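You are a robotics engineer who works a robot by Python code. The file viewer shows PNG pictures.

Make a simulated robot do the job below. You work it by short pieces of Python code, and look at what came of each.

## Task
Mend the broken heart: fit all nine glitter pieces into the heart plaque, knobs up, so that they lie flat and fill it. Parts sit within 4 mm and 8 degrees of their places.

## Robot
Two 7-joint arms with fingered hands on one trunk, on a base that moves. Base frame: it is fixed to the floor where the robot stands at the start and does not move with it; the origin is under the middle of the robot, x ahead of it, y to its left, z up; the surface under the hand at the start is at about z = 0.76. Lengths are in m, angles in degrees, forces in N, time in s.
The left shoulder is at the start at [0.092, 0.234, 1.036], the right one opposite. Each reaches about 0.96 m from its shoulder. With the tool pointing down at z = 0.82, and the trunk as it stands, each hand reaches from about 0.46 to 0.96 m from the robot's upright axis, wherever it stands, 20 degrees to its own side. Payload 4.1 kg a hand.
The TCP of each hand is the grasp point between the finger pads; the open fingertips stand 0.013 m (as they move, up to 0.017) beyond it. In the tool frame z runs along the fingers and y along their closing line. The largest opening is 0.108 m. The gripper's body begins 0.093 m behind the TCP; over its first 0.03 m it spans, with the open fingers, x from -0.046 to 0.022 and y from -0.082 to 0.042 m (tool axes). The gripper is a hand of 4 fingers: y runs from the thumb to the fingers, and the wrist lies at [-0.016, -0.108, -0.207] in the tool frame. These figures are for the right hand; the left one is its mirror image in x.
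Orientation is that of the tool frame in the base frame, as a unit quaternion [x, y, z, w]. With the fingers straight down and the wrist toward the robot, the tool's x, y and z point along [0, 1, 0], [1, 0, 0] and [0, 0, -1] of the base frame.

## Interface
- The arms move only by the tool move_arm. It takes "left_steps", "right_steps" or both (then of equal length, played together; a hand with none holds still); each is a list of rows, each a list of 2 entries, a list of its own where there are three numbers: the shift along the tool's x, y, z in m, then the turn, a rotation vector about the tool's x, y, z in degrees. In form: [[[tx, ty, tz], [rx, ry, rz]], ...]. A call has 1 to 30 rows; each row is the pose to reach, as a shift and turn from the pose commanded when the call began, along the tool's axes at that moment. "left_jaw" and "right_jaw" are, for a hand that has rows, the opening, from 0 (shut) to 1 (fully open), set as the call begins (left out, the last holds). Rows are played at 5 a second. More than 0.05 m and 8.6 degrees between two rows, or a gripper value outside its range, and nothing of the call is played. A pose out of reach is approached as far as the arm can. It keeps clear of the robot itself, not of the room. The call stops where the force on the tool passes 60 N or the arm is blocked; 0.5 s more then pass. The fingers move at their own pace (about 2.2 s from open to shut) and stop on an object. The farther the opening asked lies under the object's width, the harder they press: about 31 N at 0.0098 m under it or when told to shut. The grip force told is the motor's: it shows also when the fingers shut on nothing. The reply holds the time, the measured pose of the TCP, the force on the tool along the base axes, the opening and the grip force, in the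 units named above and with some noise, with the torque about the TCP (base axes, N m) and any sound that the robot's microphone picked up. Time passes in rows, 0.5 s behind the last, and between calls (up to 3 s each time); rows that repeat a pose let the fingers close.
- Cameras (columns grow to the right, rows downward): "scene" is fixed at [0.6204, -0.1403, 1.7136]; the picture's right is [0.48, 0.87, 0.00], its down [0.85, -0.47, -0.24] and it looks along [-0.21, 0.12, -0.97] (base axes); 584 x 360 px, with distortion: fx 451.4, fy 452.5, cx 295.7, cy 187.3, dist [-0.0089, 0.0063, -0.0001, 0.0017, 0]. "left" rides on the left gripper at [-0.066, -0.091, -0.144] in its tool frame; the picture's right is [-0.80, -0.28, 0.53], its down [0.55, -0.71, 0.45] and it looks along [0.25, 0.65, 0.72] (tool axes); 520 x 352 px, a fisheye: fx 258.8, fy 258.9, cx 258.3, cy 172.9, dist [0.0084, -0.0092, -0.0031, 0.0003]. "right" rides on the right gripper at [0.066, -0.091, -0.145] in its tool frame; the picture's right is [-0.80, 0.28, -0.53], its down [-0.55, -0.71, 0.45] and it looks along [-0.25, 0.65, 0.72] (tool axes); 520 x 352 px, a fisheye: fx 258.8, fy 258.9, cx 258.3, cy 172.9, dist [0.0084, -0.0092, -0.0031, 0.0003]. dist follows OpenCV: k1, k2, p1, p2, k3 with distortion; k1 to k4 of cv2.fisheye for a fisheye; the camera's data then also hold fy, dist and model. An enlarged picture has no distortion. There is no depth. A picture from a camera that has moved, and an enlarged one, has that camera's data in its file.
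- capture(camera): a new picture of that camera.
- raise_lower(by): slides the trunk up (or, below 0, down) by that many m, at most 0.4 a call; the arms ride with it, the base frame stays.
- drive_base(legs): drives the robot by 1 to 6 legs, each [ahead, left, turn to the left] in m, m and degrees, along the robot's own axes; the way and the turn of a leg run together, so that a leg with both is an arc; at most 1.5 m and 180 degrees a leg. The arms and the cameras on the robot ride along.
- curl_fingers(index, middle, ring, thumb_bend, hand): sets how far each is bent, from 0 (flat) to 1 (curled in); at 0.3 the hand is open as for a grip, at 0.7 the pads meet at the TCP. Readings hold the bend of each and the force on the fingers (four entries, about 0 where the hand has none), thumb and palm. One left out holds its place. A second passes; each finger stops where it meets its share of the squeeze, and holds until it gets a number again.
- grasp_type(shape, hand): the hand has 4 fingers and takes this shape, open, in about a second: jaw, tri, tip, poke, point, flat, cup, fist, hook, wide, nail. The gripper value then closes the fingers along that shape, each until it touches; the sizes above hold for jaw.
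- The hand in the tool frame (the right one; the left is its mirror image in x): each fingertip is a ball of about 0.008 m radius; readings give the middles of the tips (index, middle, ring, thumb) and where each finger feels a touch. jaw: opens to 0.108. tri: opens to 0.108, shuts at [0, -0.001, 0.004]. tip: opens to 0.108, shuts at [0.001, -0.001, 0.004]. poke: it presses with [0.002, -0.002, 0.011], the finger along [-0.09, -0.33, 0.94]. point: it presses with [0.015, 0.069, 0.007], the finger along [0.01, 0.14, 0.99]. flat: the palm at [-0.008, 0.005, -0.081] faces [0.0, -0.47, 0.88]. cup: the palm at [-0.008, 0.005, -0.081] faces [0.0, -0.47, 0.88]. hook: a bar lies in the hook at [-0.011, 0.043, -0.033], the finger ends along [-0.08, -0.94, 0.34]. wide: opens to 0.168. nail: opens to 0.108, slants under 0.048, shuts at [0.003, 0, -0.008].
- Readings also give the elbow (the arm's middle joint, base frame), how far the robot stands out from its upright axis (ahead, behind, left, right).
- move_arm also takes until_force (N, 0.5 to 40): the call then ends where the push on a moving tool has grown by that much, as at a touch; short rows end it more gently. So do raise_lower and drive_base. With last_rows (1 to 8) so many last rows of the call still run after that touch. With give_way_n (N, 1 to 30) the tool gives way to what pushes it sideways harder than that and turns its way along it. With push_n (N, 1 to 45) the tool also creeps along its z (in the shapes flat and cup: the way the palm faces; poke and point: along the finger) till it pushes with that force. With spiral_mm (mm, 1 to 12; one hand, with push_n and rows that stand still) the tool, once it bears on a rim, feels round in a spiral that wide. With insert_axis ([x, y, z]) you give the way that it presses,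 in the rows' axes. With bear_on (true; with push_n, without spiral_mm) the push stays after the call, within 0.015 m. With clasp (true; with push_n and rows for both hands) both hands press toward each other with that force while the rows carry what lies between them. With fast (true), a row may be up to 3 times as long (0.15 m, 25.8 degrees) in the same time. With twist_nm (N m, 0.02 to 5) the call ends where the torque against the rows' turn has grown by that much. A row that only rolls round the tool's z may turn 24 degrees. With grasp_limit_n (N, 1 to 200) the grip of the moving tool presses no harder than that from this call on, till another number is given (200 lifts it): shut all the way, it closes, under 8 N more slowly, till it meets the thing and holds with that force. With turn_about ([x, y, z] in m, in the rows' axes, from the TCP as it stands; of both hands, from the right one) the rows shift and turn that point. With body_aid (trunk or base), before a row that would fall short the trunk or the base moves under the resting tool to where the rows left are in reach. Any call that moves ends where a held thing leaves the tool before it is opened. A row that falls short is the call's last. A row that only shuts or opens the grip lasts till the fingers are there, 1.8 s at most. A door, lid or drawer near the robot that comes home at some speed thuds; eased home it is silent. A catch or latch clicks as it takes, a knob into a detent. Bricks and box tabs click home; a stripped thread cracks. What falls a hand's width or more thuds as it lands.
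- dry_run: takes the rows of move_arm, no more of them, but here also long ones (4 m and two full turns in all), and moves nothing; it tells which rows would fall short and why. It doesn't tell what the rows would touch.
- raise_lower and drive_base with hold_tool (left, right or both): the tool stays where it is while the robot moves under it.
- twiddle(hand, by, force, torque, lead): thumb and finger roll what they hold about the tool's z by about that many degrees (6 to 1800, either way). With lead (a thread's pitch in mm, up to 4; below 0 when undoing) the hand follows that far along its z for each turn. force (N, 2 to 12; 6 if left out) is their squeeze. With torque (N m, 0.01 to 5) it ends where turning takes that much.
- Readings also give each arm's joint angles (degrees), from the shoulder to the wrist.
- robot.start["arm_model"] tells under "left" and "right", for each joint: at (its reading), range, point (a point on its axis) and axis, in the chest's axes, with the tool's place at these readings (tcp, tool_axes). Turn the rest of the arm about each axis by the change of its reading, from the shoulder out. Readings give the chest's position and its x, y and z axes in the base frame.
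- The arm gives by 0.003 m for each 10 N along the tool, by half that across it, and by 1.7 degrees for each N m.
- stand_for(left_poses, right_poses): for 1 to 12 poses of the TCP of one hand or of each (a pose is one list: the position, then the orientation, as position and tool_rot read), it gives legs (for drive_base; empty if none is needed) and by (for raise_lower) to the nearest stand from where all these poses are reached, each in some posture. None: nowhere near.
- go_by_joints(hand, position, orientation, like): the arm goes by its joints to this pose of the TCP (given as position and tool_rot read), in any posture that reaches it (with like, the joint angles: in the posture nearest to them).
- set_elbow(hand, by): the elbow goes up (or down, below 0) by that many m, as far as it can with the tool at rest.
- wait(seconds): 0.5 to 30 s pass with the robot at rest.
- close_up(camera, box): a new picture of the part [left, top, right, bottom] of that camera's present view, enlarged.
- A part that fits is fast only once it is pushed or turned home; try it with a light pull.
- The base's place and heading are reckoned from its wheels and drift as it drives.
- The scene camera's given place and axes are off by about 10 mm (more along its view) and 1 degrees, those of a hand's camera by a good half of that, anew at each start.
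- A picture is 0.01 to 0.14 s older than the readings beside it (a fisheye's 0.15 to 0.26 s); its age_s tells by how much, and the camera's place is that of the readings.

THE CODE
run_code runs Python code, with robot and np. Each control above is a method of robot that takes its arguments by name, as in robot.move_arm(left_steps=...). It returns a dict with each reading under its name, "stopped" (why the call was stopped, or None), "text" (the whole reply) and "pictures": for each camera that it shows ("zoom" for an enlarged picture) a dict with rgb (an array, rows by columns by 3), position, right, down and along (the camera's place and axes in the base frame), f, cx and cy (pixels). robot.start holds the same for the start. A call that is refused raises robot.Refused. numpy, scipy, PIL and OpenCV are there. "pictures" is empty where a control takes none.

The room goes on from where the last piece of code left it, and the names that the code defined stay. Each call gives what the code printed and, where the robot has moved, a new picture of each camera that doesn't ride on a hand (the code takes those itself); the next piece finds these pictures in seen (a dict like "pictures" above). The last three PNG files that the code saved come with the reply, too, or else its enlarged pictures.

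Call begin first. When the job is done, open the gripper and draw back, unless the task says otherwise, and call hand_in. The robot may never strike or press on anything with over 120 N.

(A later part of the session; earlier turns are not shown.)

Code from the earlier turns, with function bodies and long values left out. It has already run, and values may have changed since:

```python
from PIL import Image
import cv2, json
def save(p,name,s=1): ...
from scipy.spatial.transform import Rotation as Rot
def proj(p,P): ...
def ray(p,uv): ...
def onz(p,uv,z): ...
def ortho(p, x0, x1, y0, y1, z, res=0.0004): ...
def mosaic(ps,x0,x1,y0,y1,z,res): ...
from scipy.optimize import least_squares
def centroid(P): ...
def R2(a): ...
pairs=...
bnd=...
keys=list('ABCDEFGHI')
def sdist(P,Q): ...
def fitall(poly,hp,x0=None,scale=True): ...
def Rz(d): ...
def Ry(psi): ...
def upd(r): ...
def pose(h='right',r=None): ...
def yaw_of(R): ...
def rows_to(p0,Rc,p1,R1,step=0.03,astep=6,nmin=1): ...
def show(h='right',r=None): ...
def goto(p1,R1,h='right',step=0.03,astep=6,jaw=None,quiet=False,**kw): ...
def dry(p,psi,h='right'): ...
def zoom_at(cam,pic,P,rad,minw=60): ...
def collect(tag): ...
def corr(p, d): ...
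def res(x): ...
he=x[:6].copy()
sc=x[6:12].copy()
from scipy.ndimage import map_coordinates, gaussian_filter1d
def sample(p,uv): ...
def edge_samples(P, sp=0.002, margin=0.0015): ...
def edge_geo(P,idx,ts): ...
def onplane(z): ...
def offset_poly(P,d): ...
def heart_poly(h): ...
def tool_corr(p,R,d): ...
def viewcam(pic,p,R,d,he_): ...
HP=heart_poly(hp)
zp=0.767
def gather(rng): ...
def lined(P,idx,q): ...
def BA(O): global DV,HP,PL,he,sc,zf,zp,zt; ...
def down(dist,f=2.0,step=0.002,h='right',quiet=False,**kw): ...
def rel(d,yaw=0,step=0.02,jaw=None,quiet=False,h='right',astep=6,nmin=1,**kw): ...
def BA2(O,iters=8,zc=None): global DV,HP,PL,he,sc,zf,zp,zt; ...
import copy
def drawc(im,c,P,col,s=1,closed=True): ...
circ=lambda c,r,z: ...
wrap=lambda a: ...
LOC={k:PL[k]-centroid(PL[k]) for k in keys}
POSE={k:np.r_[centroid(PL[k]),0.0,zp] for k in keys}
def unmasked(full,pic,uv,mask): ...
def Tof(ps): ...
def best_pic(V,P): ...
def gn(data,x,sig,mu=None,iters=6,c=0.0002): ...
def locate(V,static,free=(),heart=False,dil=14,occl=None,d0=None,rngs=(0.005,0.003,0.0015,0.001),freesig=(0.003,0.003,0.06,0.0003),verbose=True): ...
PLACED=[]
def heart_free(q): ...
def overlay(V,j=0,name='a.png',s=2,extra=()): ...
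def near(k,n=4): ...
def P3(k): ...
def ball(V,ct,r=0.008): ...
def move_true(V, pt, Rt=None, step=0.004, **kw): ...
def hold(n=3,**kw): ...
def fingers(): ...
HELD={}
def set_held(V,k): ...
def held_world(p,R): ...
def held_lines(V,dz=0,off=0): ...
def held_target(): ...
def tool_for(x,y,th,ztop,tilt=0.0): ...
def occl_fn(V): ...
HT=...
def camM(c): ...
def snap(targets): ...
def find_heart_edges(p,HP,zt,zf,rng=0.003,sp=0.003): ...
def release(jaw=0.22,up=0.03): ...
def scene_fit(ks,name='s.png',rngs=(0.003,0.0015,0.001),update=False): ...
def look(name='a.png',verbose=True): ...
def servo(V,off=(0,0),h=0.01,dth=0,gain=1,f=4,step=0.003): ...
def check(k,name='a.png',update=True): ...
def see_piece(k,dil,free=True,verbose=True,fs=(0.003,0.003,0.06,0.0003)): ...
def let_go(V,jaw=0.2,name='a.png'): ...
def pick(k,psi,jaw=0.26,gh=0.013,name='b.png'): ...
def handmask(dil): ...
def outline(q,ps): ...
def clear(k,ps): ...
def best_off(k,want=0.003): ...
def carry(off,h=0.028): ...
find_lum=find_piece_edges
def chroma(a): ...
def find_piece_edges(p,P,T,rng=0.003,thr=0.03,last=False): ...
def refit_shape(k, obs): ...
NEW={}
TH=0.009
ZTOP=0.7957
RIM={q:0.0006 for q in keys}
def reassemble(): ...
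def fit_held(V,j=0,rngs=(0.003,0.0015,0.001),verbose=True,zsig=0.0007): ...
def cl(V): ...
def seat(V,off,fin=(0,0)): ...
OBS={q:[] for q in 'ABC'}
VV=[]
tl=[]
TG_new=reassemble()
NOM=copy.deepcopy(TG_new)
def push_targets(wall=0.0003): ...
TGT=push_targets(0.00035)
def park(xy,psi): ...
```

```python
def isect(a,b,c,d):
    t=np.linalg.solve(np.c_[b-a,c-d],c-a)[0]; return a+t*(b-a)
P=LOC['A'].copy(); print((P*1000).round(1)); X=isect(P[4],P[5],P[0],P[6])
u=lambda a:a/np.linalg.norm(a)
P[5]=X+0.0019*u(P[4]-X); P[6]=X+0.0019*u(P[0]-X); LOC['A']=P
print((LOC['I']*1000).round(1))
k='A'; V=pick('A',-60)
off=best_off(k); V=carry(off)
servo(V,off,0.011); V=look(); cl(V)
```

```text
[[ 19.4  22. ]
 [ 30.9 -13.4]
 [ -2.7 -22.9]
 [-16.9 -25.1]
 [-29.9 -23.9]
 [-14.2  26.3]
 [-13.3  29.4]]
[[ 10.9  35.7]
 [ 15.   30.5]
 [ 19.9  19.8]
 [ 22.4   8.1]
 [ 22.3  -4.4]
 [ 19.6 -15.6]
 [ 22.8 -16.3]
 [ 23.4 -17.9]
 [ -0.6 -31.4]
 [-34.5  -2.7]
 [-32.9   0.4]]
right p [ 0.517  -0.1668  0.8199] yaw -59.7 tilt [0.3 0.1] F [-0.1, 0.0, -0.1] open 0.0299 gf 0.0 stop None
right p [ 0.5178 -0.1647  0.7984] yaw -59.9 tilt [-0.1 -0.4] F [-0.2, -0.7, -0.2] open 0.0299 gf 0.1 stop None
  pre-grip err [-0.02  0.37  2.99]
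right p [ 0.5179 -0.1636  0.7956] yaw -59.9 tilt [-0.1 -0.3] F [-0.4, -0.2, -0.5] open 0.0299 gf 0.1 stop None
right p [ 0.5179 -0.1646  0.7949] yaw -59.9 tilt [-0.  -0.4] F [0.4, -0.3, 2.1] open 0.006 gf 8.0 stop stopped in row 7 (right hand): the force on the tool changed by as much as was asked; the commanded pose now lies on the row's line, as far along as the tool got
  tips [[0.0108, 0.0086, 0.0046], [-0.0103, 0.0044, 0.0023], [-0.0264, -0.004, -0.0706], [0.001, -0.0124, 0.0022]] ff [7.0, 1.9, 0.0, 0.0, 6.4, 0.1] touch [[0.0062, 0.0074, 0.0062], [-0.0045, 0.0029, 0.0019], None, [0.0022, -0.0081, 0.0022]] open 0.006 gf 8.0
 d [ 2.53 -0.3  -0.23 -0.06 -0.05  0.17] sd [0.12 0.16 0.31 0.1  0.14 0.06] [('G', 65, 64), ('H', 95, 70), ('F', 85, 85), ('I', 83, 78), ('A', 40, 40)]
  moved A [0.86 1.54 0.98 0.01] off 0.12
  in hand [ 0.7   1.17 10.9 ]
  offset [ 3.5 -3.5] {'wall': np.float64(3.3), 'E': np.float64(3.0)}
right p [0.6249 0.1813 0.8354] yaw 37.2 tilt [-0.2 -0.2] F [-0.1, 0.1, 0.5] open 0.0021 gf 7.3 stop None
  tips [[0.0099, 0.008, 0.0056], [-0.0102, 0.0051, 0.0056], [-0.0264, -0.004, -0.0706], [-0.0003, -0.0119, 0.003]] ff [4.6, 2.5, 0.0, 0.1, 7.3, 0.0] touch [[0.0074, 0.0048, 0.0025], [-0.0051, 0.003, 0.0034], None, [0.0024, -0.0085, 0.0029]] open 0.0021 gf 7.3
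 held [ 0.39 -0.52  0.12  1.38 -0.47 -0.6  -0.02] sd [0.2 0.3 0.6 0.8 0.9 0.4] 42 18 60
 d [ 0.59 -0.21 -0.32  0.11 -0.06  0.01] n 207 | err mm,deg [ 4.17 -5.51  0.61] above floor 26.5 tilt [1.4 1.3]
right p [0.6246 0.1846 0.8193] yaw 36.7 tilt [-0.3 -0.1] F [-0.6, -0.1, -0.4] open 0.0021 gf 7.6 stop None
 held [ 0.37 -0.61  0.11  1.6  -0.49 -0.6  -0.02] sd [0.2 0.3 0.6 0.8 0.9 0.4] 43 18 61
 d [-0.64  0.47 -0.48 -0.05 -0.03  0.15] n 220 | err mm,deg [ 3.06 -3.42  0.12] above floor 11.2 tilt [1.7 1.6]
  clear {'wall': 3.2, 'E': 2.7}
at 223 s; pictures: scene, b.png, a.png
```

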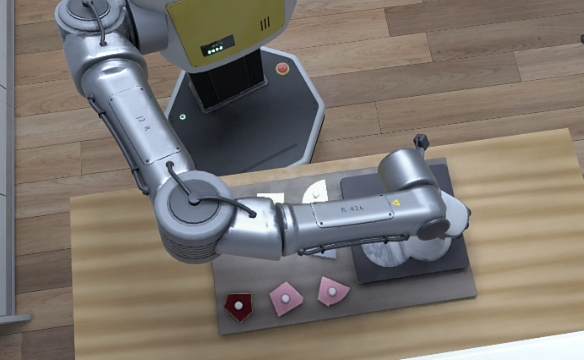

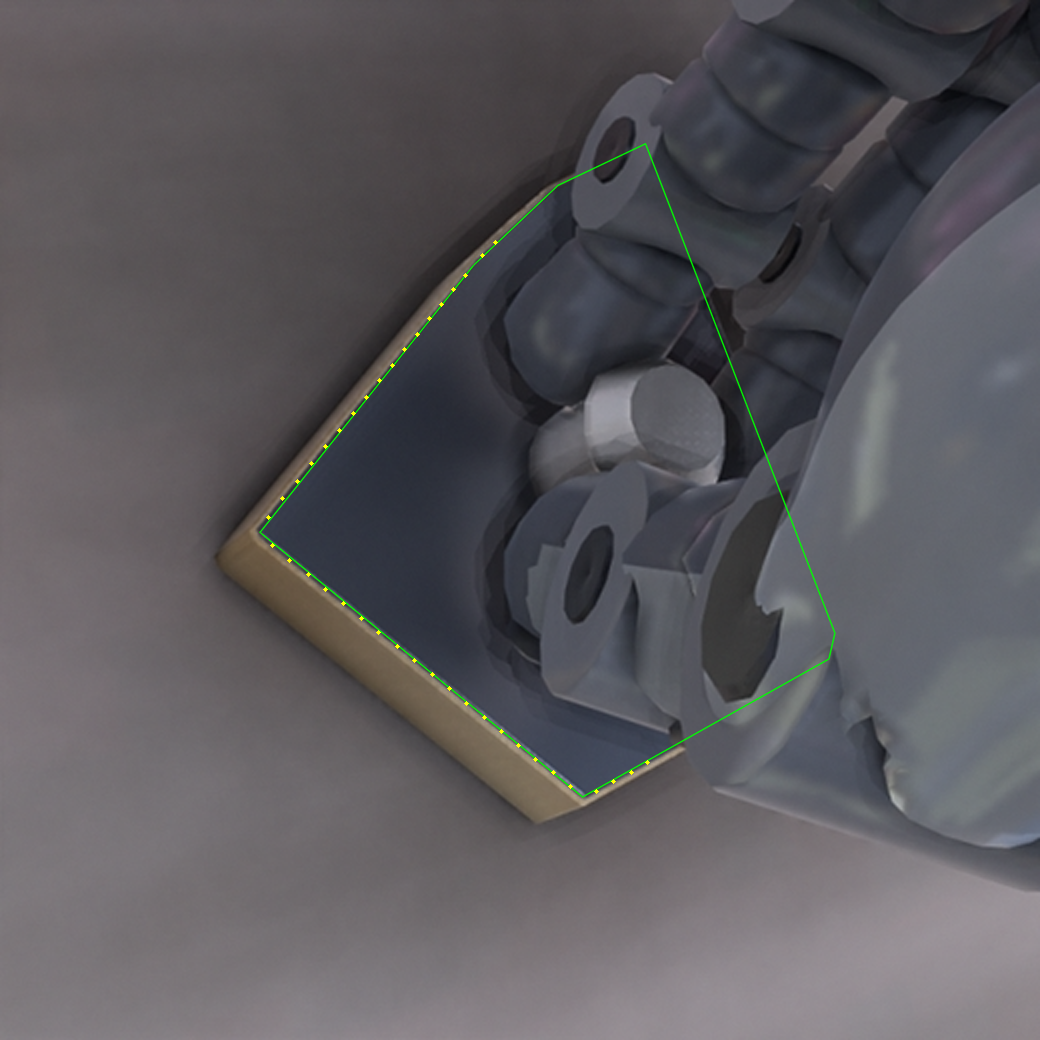

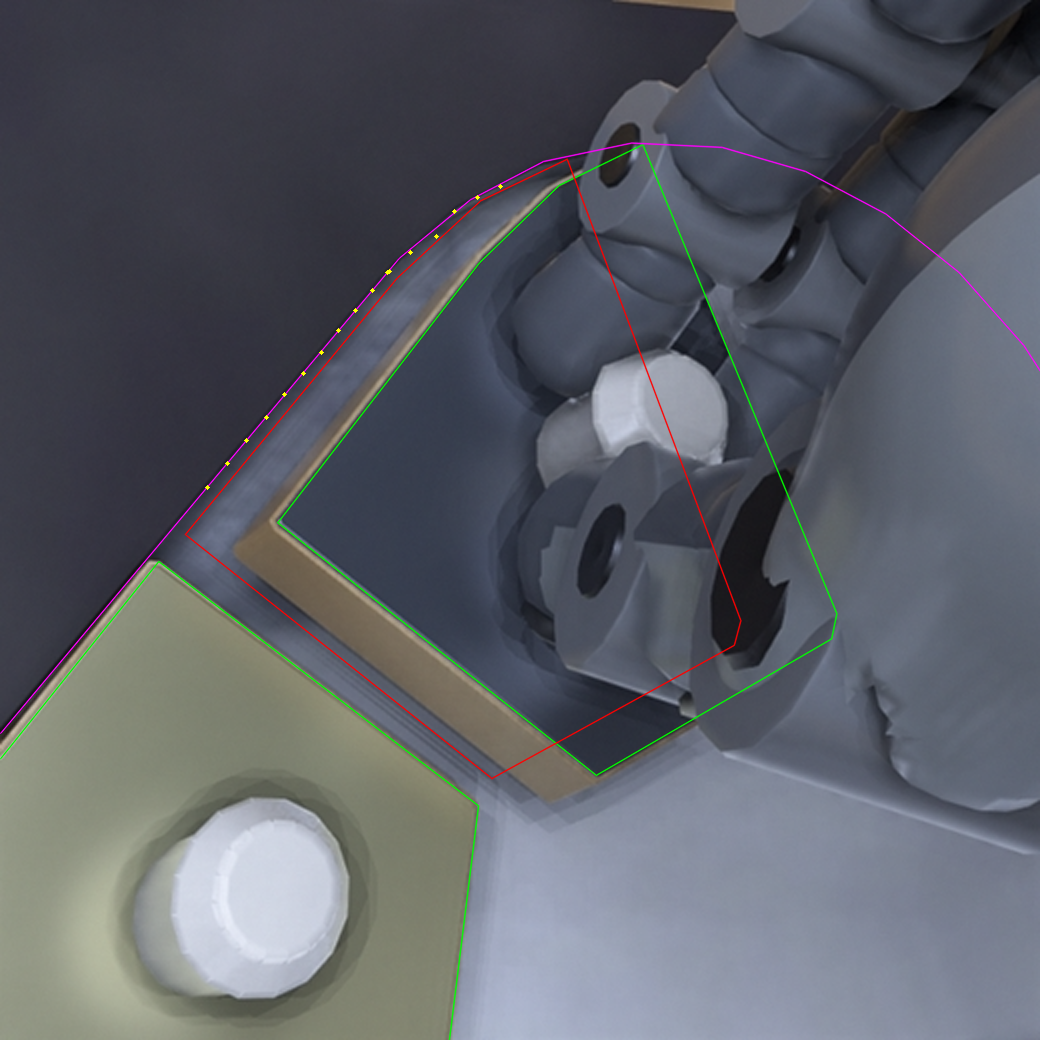

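```python
def level(V,gain=0.8):
    t,M=held_world(V['pt'],V['Rt']); ax=np.cross(M[:,2],[0,0,1])*gain
    if np.linalg.norm(ax)<np.radians(0.6): return V
    Q=Rot.from_rotvec(ax).as_matrix(); move_true(V,t+Q@(V['pt']-t),Q@V['Rt'],until_force=4); return look(None)
def seat(V,off,fin=(0,0),h=0.0009):
    r=servo(V,off,0.002,step=0.002); V=look(None); cl(V)
    if r['stopped'] or V['h']>0.0045: print('NOT DOWN'); V=look(); return V,False
    for it in range(4):
        e=V['err']-np.r_[np.array(fin)*1000,0]
        if np.hypot(*e[:2])<0.4 and abs(e[2])<0.6 and V['h']<h+0.0006: break
        r=servo(V,fin,h,step=0.001,f=3,gain=0.9); V=look(None); cl(V)
        if r['stopped']: break
    return V,True
V=level(V); V,ok=seat(V,off)
if ok: V=let_go(V)
```

```text
right p [0.6231 0.1843 0.8192] yaw 36.6 tilt [1.3 1. ] F [-0.1, -0.1, -0.1] open 0.0026 gf 7.0 stop None
 held [ 0.41 -0.59  0.11  1.15 -0.02 -0.82 -0.02] sd [0.2 0.3 0.6 0.8 0.9 0.4] 43 18 61
 d [ 0.02 -0.46 -0.99 -0.06 -0.06  0.1 ] n 218 | err mm,deg [ 2.72 -3.22  0.31] above floor 11.0 tilt [ 0.1 -0.3]
right p [0.6248 0.1828 0.8098] yaw 36.0 tilt [1.1 1. ] F [0.8, 0.2, -0.5] open 0.0027 gf 7.5 stop None
 held [ 0.31 -0.4  -0.03  0.03 -0.08 -0.83  0.01] sd [0.2 0.4 0.6 1.4 1.1 0.4] 42 0 42
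 d [ 1.    0.2  -0.93  0.12 -0.03  0.11] n 195 | err mm,deg [ 4.18 -3.88 -0.2 ] above floor 2.4 tilt [-0.8 -0.9]
  clear {'wall': 3.6, 'E': 3.4}
right p [0.6214 0.1866 0.8079] yaw 36.2 tilt [1.1 0.9] F [-0.3, 0.2, 0.1] open 0.0017 gf 7.2 stop None
 held [ 0.24 -0.39 -0.06  0.12  0.07 -1.4   0.01] sd [0.2 0.4 0.6 1.4 1.1 0.4] 41 0 41
 d [ 1.33 -0.28 -0.73  0.13 -0.06  0.16] n 146 | err mm,deg [ 0.35 -0.35  0.35] above floor 0.8 tilt [-0.6 -1. ]
  clear {'wall': 0.4, 'E': 1.8}
right p [0.6213 0.187  0.8078] yaw 36.1 tilt [1.  0.9] F [0.5, 0.1, -0.1] open 0.0023 gf 7.3 stop None
 held [ 0.2  -0.41 -0.13  0.43  0.12 -1.33  0.02] sd [0.2 0.4 0.6 1.4 1.1 0.4] 41 0 41
 d [ 1.32 -0.32 -0.83  0.15 -0.04  0.16] n 146 | err mm,deg [0.17 0.03 0.29] above floor 0.7 tilt [-0.3 -0.8]
  clear {'wall': 0.0, 'E': 1.8}
  tips [[0.01, 0.0175, 0.0041], [-0.0102, 0.0189, 0.0041], [-0.0272, -0.0077, -0.0594], [-0.0008, -0.0187, 0.0027]] ff [0.0, 0.0, 0.0, 0.0, 0.0, 0.0] touch None open 0.0239 gf 0.1
right p [0.6215 0.1882 0.8376] yaw 36.1 tilt [1.  0.9] F [0.2, 1.5, 0.6] open 0.0239 gf 0.1 stop None
  D n 67 err [ 0.18  0.66 -0.1 ] dz -0.12 off 0.03
  E n 73 err [-1.14 -1.16  0.18] dz 0.01 off 0.50
  A n 45 err [-0.14 -0.   -0.22] dz -0.01 off -0.05
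  heart n 16 [ 0.95 -0.61 -0.23 -0.07 -0.06 -0.13]
at 235 s; pictures: scene, a.png
```

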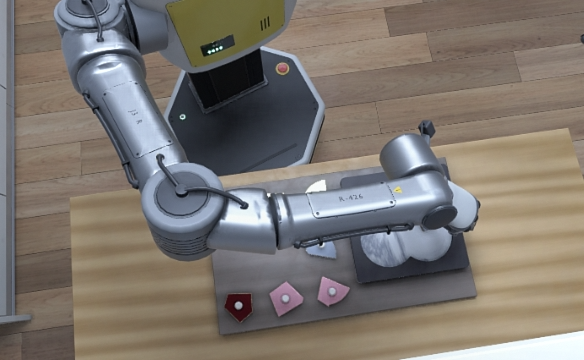

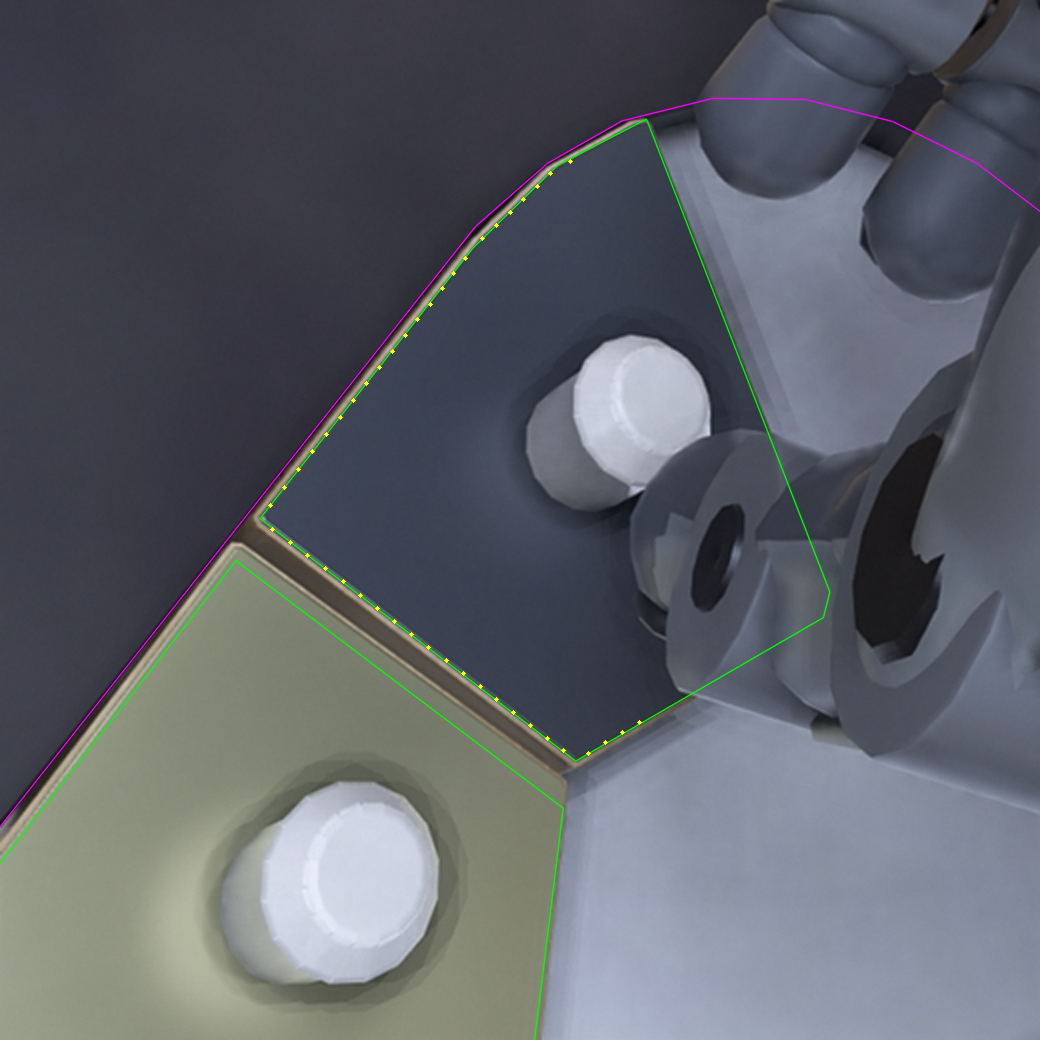

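```python
a=overlay(V,2,None); b=overlay(V,1,None); Image.fromarray(np.hstack([a,b])).resize((1560,780)).save('b.png')
goto([0.5,-0.08,0.87],Ry(-20),quiet=True)
def scene_fit(ks,name='s.png',rngs=(0.002,0.0015,0.001),update=False):
    S=robot.capture(camera='scene')['pictures']['scene']; c0=corr(S,sc); pics=[]; out={}
    for q in ks:
        u_,v_=proj(c0,P3(q)); pic=robot.close_up(camera='scene',box=[int(u_-48),int(v_-30),int(u_+49),int(v_+30)])['pictures']['zoom']; c=corr(pic,sc); x=np.zeros(4); pics.append(c)
        for rng in rngs:
            T=Tof(POSE[q]+np.r_[x[:3],0]); e=(find_lum if q in 'BCE' else find_piece_edges)(c,LOC[q],T,rng); w=onz(c,e[:,1:3],POSE[q][3])[:,:2]; idx=e[:,0].astype(int)
            def data(x):
                ps=POSE[q][:3]+x[:3]; return lined(LOC[q],idx,(w-ps[:2])@R2(ps[2]))-x[3]
            x,r,sd=gn(data,x,np.array([.003,.003,.06,.0004]),c=max(0.0002,rng/6))
        ps=POSE[q]+np.r_[x[:3],0]; out[q]=ps
        print(' scene',q,'n',len(r),int((abs(r)<0.0003).sum()),'err',np.r_[(ps[:2]-TGT[q][:2])*1000,wrap(np.degrees(ps[2]-TGT[q][2]))].round(2),'vs hand',(x[:3]*[1000,1000,57.3]).round(2),'off %.2f'%(x[3]*1000))
        if update: POSE[q]=ps
    if name:
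        pics+=[corr(robot.close_up(camera='scene',box=[u-48,v-30,u+49,v+30])['pictures']['zoom'],sc) for (u,v) in [(405,200),(405,242)]]
        im=np.zeros((1100,1100,3),np.uint8)
        for c in pics:
            a,ok=ortho(c,0.495,0.715,0.015,0.235,ZTOP,0.0002); a=a[:1100,:1100]; ok=ok[:1100,:1100]; im[ok]=a[ok]
        Image.fromarray(im).save(name)
    return out
scene_fit(PLACED);
```

```text
scene D n 87 87 err [-0.33  0.29  0.09] vs hand [0.12 0.03 0.09] off 0.11
 scene E n 84 84 err [-0.58 -0.13  0.94] vs hand [-0.42  0.19 -0.28] off 0.00
 scene A n 87 87 err [-0.48 -0.    0.04] vs hand [-0.34  0.    0.26] off 0.06
at 237 s; pictures: scene, b.png, s.png
```

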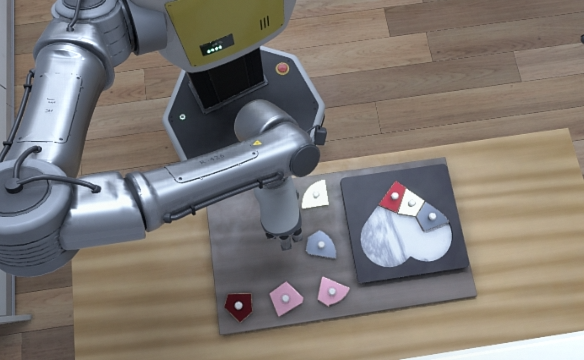

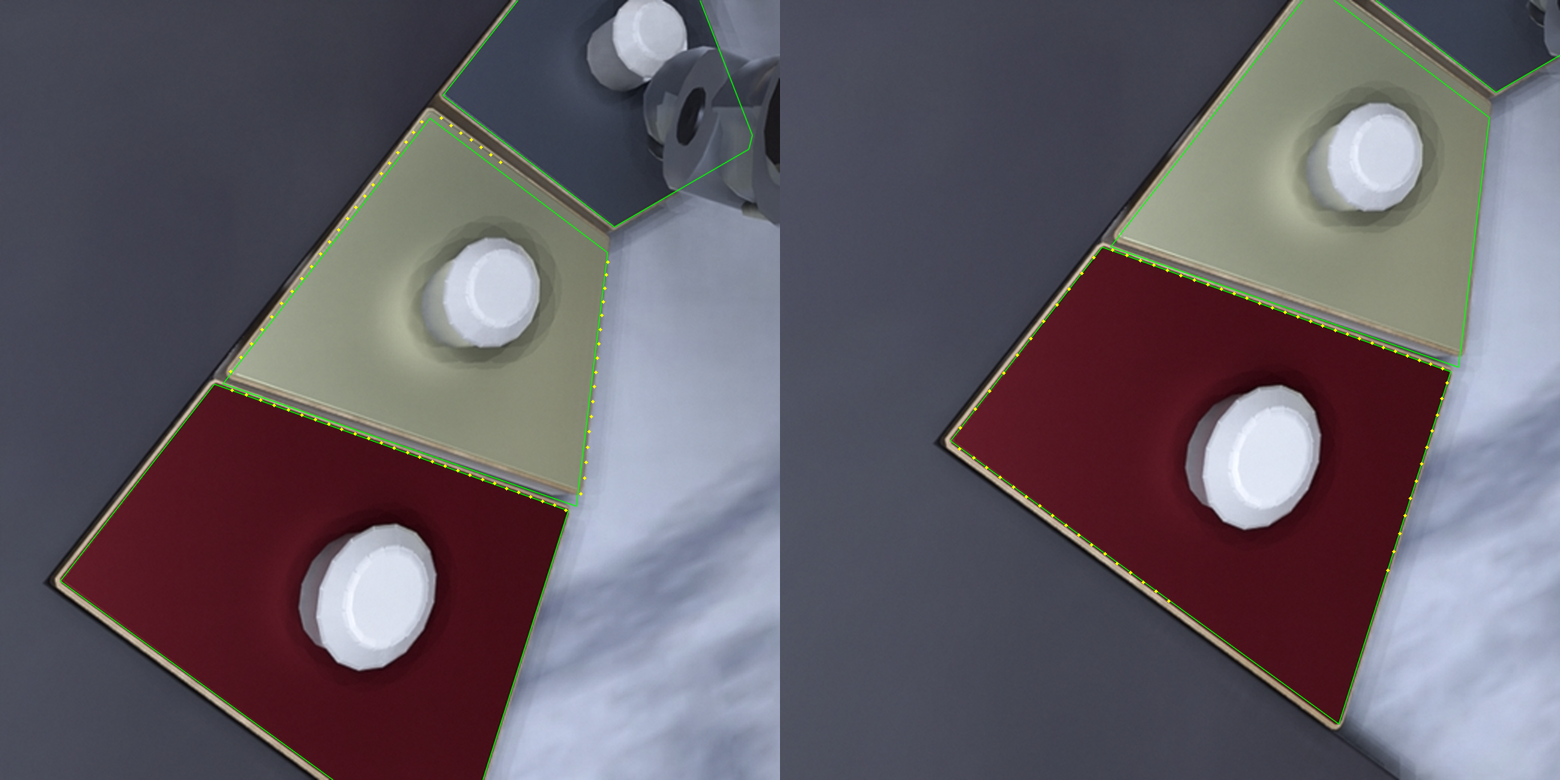

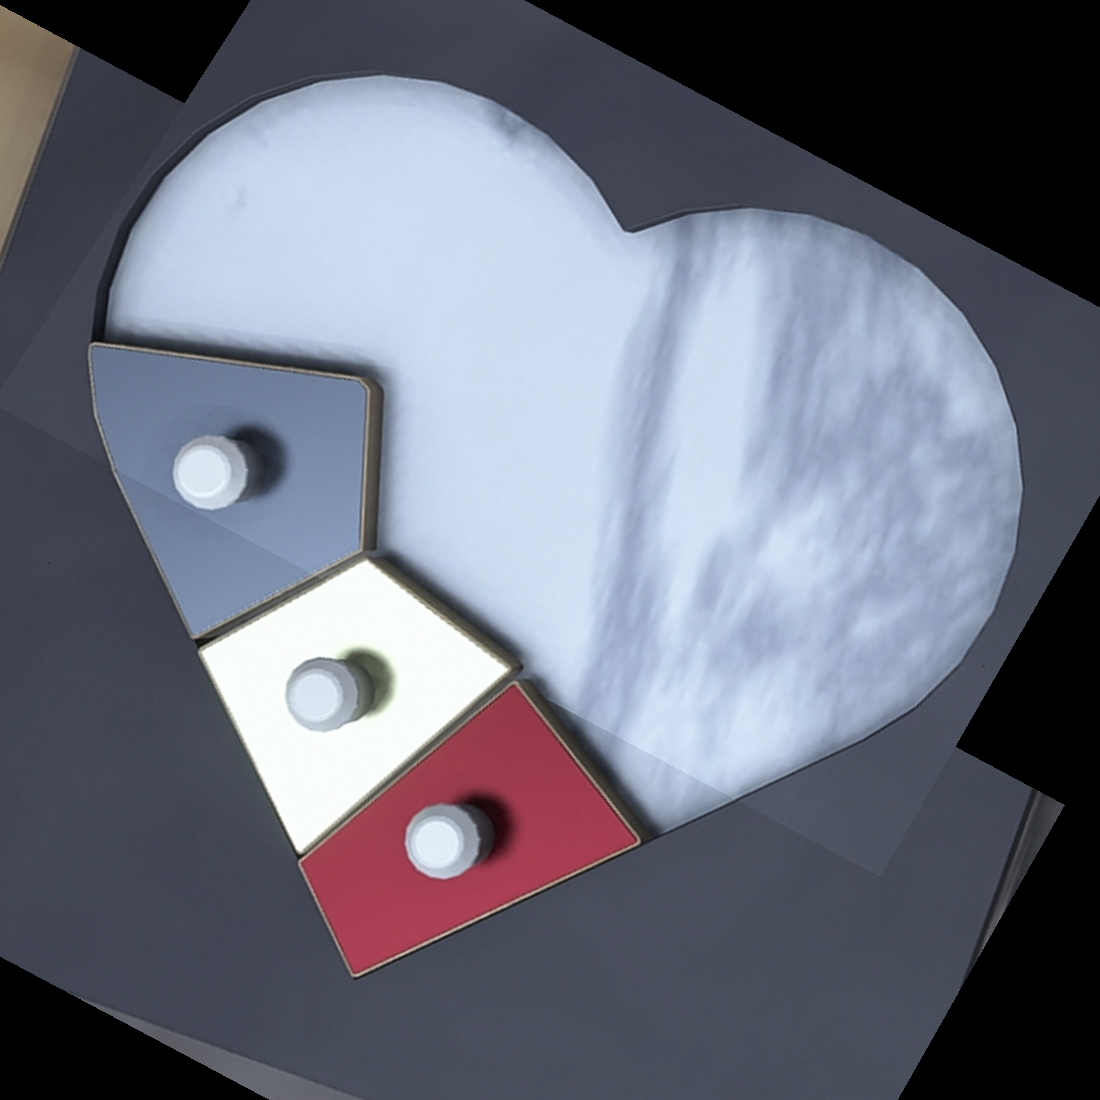

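```python
TAN=np.array([0.13,0.10])
def find_piece_edges(p,P,T,rng=0.003,last=False):
    idx,ts=edge_samples(P); q,n=edge_geo(P,idx,ts); tg=np.c_[n[:,1],-n[:,0]]
    ss=np.arange(-rng-0.0004,rng+0.0004,0.00005); pr=0
    for o in (-0.0006,-0.0003,0,0.0003,0.0006):
        pr=pr+sample(p,proj(p,T((q+o*tg)[:,None]+ss[None,:,None]*n[:,None])))/5
    out=[]; ins=[]
    for j in range(len(idx)):
        a=pr[j]
        if np.isnan(a).any(): continue
        a=gaussian_filter1d(a,2,axis=0)
        if a[:8].max()>248: continue
        f=chroma(a); g=np.linalg.norm(f[10:]-f[:-10],axis=1); f0=f[:8].mean(0)
        if last:
            g=(f[:-10]-f[10:])[:,0]*(f[:-10,0]>0.03)*(f[:-10,0]<0.24)*(f[10:,0]<0.06); m=[g.argmax()-1] if g.max()>0.05 and 0<g.argmax()<len(g)-1 else []
        else:
            thr=max(0.035,0.25*np.linalg.norm(f0-TAN))
            m=np.where((g[1:-1]>thr)&(g[1:-1]>=g[:-2])&(g[1:-1]>=g[2:]))[0]
        if len(m)==0: continue
        s_=ss[m[0]+1+5]
        out.append((idx[j],*proj(p,T(q[j]+s_*n[j])),s_,*a[:10].mean(0))); ins.append(f0)
    out=np.array(out).reshape(-1,7)
    if len(out) and not last:
        ref=sample(p,proj(p,T(0.5*(P+np.roll(P,1,0))*0.8))); ins=np.array(ins); med=np.median(ins,0)
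        out=out[np.linalg.norm(ins-med,axis=1)<0.07+0.45*np.linalg.norm(med)]
    return out
def sync(name=None):
    out=scene_fit(PLACED,name)
    for q,ps in out.items(): POSE[q]=0.35*POSE[q]+0.65*ps
sync()
k='B'; V=pick('B',-68)
off=best_off(k); V=carry(off)
servo(V,off,0.011); V=look(None); V=level(V); V=look(); cl(V)
```

```text
scene D n 87 87 err [-0.33  0.29  0.07] vs hand [0.12 0.03 0.08] off 0.11
 scene E n 84 84 err [-0.59 -0.12  0.97] vs hand [-0.42  0.2  -0.24] off 0.00
 scene A n 62 62 err [-0.47 -0.02  0.1 ] vs hand [-0.33 -0.01  0.33] off 0.05
right p [ 0.438  -0.0838  0.8191] yaw -68.2 tilt [-0.1  0.1] F [0.3, -1.0, 0.5] open 0.0284 gf 0.0 stop None
Traceback (most recent call last):
  File "code31", line 35, in see_piece
    return locate(V,oth+PLACED+([] if free else [k]),free=[k] if free else [],heart=True,dil=dil,occl=occl_fn(V),verbose=verbose,freesig=fs)
  File "code20", line 65, in locate
    x,r,sd=gn(data,x,sig,c=max(0.0002,rng/6))
           ~~^^^^^^^^^^^^^^^^^^^^^^^^^^^^^^^^
  File "code20", line 31, in gn
    r=data(x); J=np.stack([(data(x+1e-6*np.eye(len(x))[j])-r)/1e-6 for j in range(len(x))],1)
  File "code20", line 64, in data
    return r if det else np.concatenate(r)
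                         ~~~~~~~~~~~~~~^^^
ValueError: need at least one array to concatenate
at 241 s; pictures: scene, 776_zoom.png, 777_zoom.png, 778_zoom.png
```

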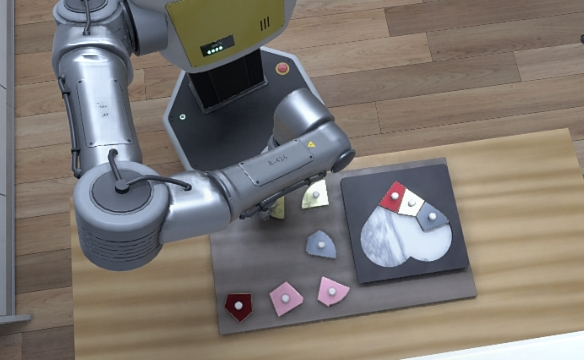

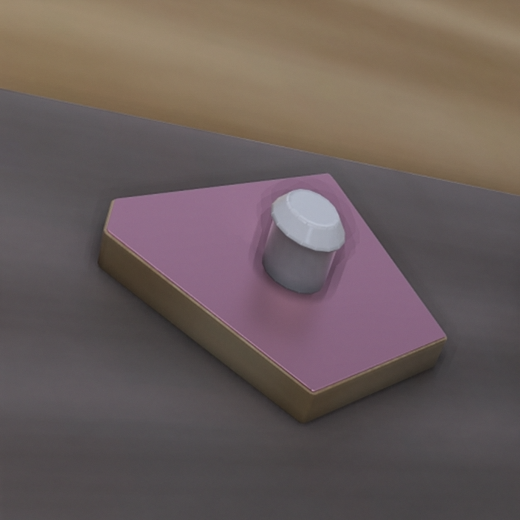

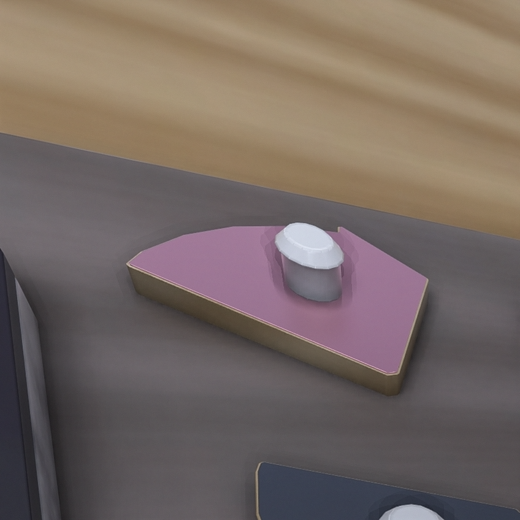

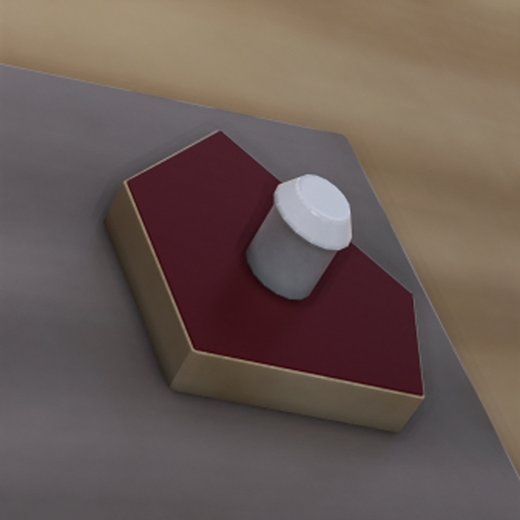

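```python
def occl_fn(V):
    def f(c,uv,k):
        out=np.zeros(len(uv),bool); sh=[]
        if HELD:
            V0={'p':V['p'],'R':V['R']}
            pts=np.vstack([held_lines(V0,0,0.003),held_lines(V0,-TH,0.003)])
            pic0=[pc for _,pc in V['z'] if pc['rgb'] is c['rgb']][0]
            sh.append(proj(corr(pic0,he),pts))
        for q in keys:
            if HELD and q==HELD['k']: continue
            pts=np.vstack([circ(POSE[q],0.009,POSE[q][3]),circ(POSE[q],0.01,POSE[q][3]+0.016)])
            if ((pts-c['position'])@c['along']).min()>0.03: sh.append(proj(c,pts))
        for s_ in sh:
            hull=cv2.convexHull(s_.astype(np.float32))
            out|=np.array([cv2.pointPolygonTest(hull,(float(a),float(b)),False)>=0 for a,b in uv],bool)
        return out
    return f
V=see_piece('B',10,False)
k='B'; V=pick('B',-68)
off=best_off(k); V=carry(off)
servo(V,off,0.011); V=look(None); V=level(V); V=look(); cl(V)
```

```text
d [ 1.25 -2.38 -0.37 -0.13 -0.04  0.17] sd [0.12 0.15 0.32 0.06 0.09 0.04] [('C', 70, 43), ('F', 62, 62), ('H', 88, 71), ('I', 76, 55), ('G', 77, 73), ('B', 40, 40)]
right p [ 0.4371 -0.0832  0.8205] yaw -68.0 tilt [0.3 0.2] F [0.3, -0.2, 0.9] open 0.0284 gf 0.1 stop None
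right p [ 0.4386 -0.0846  0.798 ] yaw -67.9 tilt [-0.  -0.4] F [0.8, 0.2, -0.3] open 0.0284 gf 0.0 stop None
  pre-grip err [ 0.58 -0.5   2.21]
right p [ 0.4371 -0.0843  0.7969] yaw -67.9 tilt [-0.  -0.4] F [0.0, 0.0, -0.1] open 0.0284 gf 0.0 stop None
right p [ 0.4389 -0.084   0.7955] yaw -67.9 tilt [-0.  -0.4] F [-0.6, -0.7, 0.8] open 0.0079 gf 7.3 stop stopped in row 8 (right hand): the force on the tool changed by as much as was asked; the commanded pose now lies on the row's line, as far along as the tool got
  tips [[0.0105, 0.0102, 0.0045], [-0.0094, 0.0101, 0.0034], [-0.0271, -0.0038, -0.0708], [0.0011, -0.0097, 0.0025]] ff [3.6, 4.0, 0.0, 0.1, 6.1, 0.0] touch [[0.0054, 0.007, 0.0019], [-0.0047, 0.0071, 0.0035], None, [0.0009, -0.0062, 0.0017]] open 0.0079 gf 7.3
 d [ 2.25 -0.39 -0.7  -0.02 -0.11  0.07] sd [0.13 0.16 0.37 0.06 0.09 0.04] [('C', 64, 46), ('F', 56, 56), ('H', 80, 66), ('I', 66, 57), ('G', 77, 77), ('B', 41, 41)]
  moved B [ 0.86 -0.76 -3.05  0.05] off 0.29
  in hand [-0.17  3.28 10.91]
  offset [-1.  -0.5] {'wall': np.float64(0.6), 'A': np.float64(0.9)}
right p [0.665  0.1803 0.8356] yaw 45.0 tilt [ 0.1 -0. ] F [0.4, -0.5, -0.2] open 0.0046 gf 6.8 stop None
  tips [[0.0107, 0.0102, 0.0044], [-0.01, 0.0092, 0.0035], [-0.0271, -0.0038, -0.0708], [0.0015, -0.0101, 0.0023]] ff [3.2, 3.3, 0.0, 0.0, 4.7, 0.1] touch [[0.0054, 0.0064, 0.002], [-0.005, 0.0049, 0.0032], None, [0.0011, -0.0053, 0.0019]] open 0.0046 gf 6.8
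 held [-0.1  -0.16  0.21  2.87 -0.06 -0.41 -0.04] sd [0.2 0.3 0.6 0.8 0.8 0.5] 42 26 66
 d [ 1.45 -0.57  0.23  0.2   0.    0.11] n 259 | err mm,deg [-1.23 -1.95  0.48] above floor 27.2 tilt [2.3 2.3]
right p [0.6654 0.1821 0.8185] yaw 44.5 tilt [-0.  -0.1] F [-0.2, 0.7, -0.3] open 0.0067 gf 6.9 stop None
 held [-0.2  -0.13 -0.03  2.11  1.   -0.34 -0.01] sd [0.2 0.3 0.6 0.8 0.8 0.5] 42 26 67
 d [ 0.82  1.03 -1.35  0.14  0.05  0.09] n 220 | err mm,deg [-0.57 -0.23 -0.11] above floor 11.0 tilt [2.6 1.1]
right p [0.664  0.1826 0.8181] yaw 44.5 tilt [1.8 0.7] F [-0.1, 0.0, 0.1] open 0.0062 gf 7.2 stop None
 held [-0.18 -0.06 -0.07  1.87  1.16 -0.13  0.  ] sd [0.2 0.3 0.6 0.8 0.8 0.5] 42 26 67
 d [ 0.1  -0.13 -0.85  0.17  0.09  0.17] n 233 | err mm,deg [-1.34 -0.7  -0.26] above floor 10.7 tilt [ 0.6 -0.1]
 held [-0.21 -0.12 -0.02  2.49  1.36 -0.01 -0.01] sd [0.2 0.3 0.6 0.8 0.8 0.5] 42 26 67
 d [ 0.14 -0.12 -0.79  0.16  0.08  0.18] n 210 | err mm,deg [-1.35 -0.76 -0.35] above floor 10.6 tilt [1.2 0.2]
  clear {'wall': 1.0, 'A': 0.6}
at 268 s; pictures: scene, b.png, a.png
```

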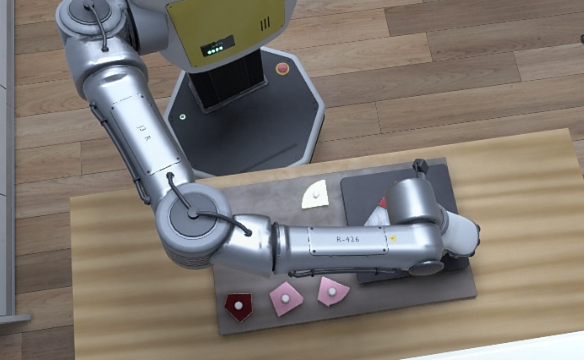

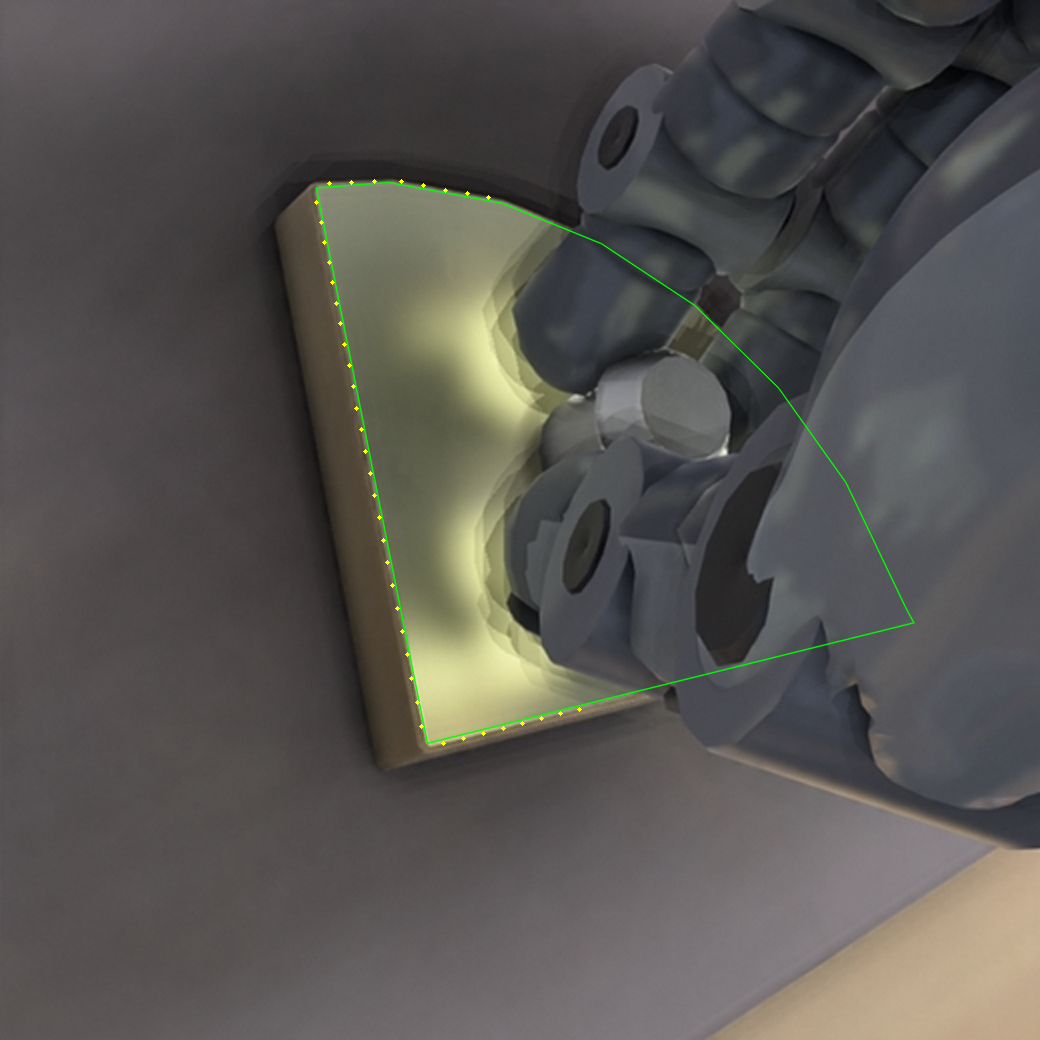

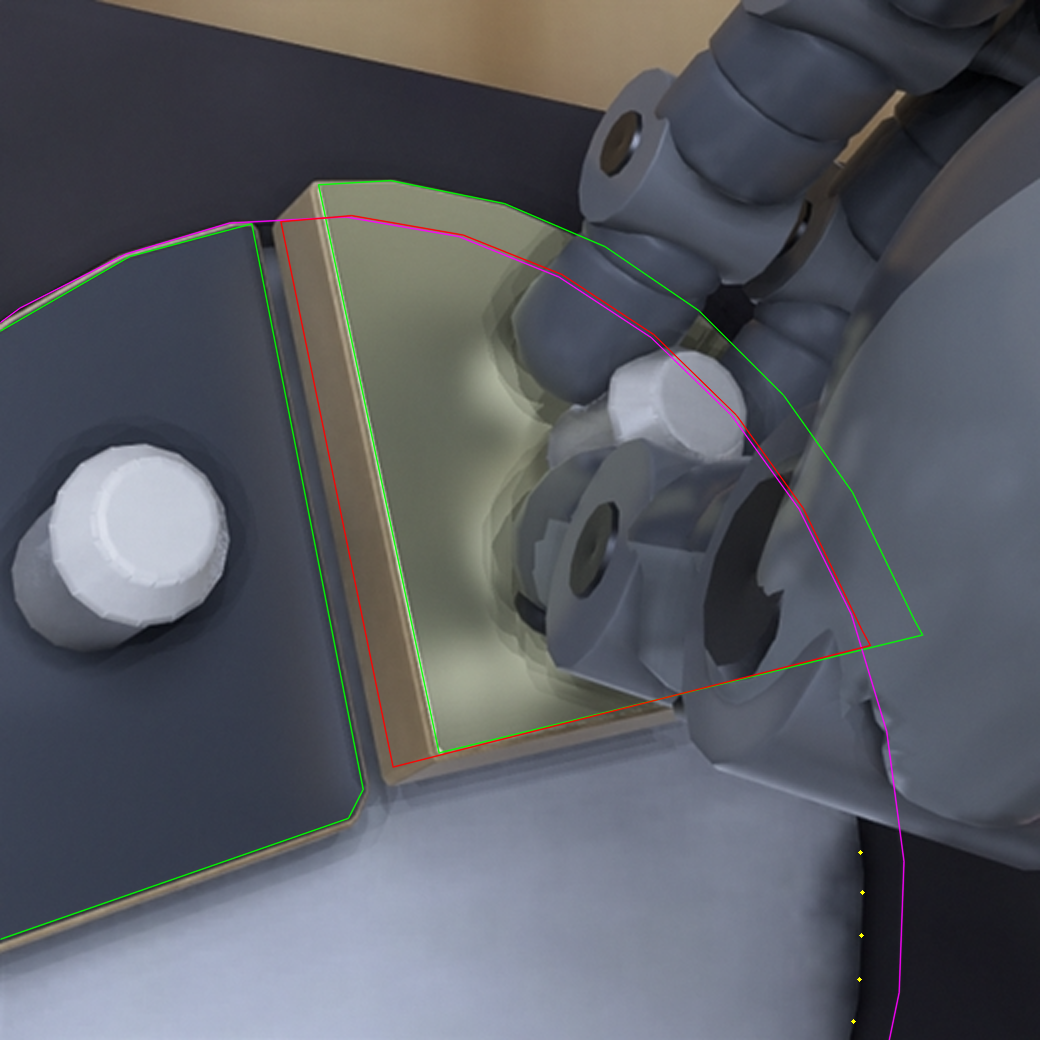

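```python
from scipy.optimize import minimize
def best_entry(k,want=0.003,pen=0.05,rot=4):
    def f(x):
        c=clear(k,TGT[k]+[x[0]/1000,x[1]/1000,np.radians(x[2])])
        return -(min(min(c.values()),want)*1000-pen*np.hypot(x[0],x[1])-0.04*abs(x[2]))+10*max(0,abs(x[2])-rot)
    best=min((minimize(f,x0,method='Nelder-Mead',options=dict(initial_simplex=np.array(x0)+np.vstack([np.zeros(3),np.eye(3)*1.5]),maxfev=300)) for x0 in ([0,0,0],[2,-2,0],[-2,-2,0],[-2,2,0],[2,2,0])),key=lambda s:s.fun)
    x=best.x; print('  entry',x.round(2),{q:round(float(v)*1000,1) for q,v in clear(k,TGT[k]+[x[0]/1000,x[1]/1000,np.radians(x[2])]).items()}); return x[:2]/1000,x[2]
off,dth=best_entry('B')
def aim(V,off,dth,h=0.0105,tol=0.3):
    for it in range(4):
        e=V['err']-np.r_[np.array(off)*1000,dth]
        if np.hypot(*e[:2])<tol and abs(e[2])<0.45 and abs(V['h']-h)<0.001: break
        servo(V,off,h,dth,gain=0.9); V=look(None,verbose=False)
    cl(V); return V
V=aim(V,off,dth)
r=servo(V,off,0.002,dth,step=0.001,f=3); fingers(); V=look(); cl(V)
```

```text
entry [-1.17 -0.63 -0.16] {'wall': 0.9, 'A': 0.9}
  clear {'wall': 1.0, 'A': 0.6}
right p [0.6655 0.1808 0.8101] yaw 44.5 tilt [1.8 0.7] F [-0.4, 0.1, -0.4] open 0.0052 gf 7.2 stop None
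  tips [[0.0097, 0.0091, 0.0041], [-0.0087, 0.0082, 0.0042], [-0.0271, -0.0038, -0.0708], [0.0011, -0.0107, 0.0027]] ff [5.2, 5.1, 0.0, 0.0, 4.8, 0.1] touch [[0.006, 0.0068, 0.0029], [-0.0046, 0.0056, 0.003], None, [0.0004, -0.0048, 0.0007]] open 0.0052 gf 7.2
 held [-0.1   0.2  -0.03  1.28  0.15 -1.26 -0.  ] sd [0.3 0.4 0.6 1.2 1.4 0.6] 42 0 39
 d [ 0.27 -0.21 -0.21  0.24  0.16  0.17] n 206 | err mm,deg [-0.15 -0.68  0.88] above floor 2.1 tilt [-0.5  0.1]
  clear {'wall': -0.6, 'A': 1.3}
at 270 s; pictures: scene, a.png
```

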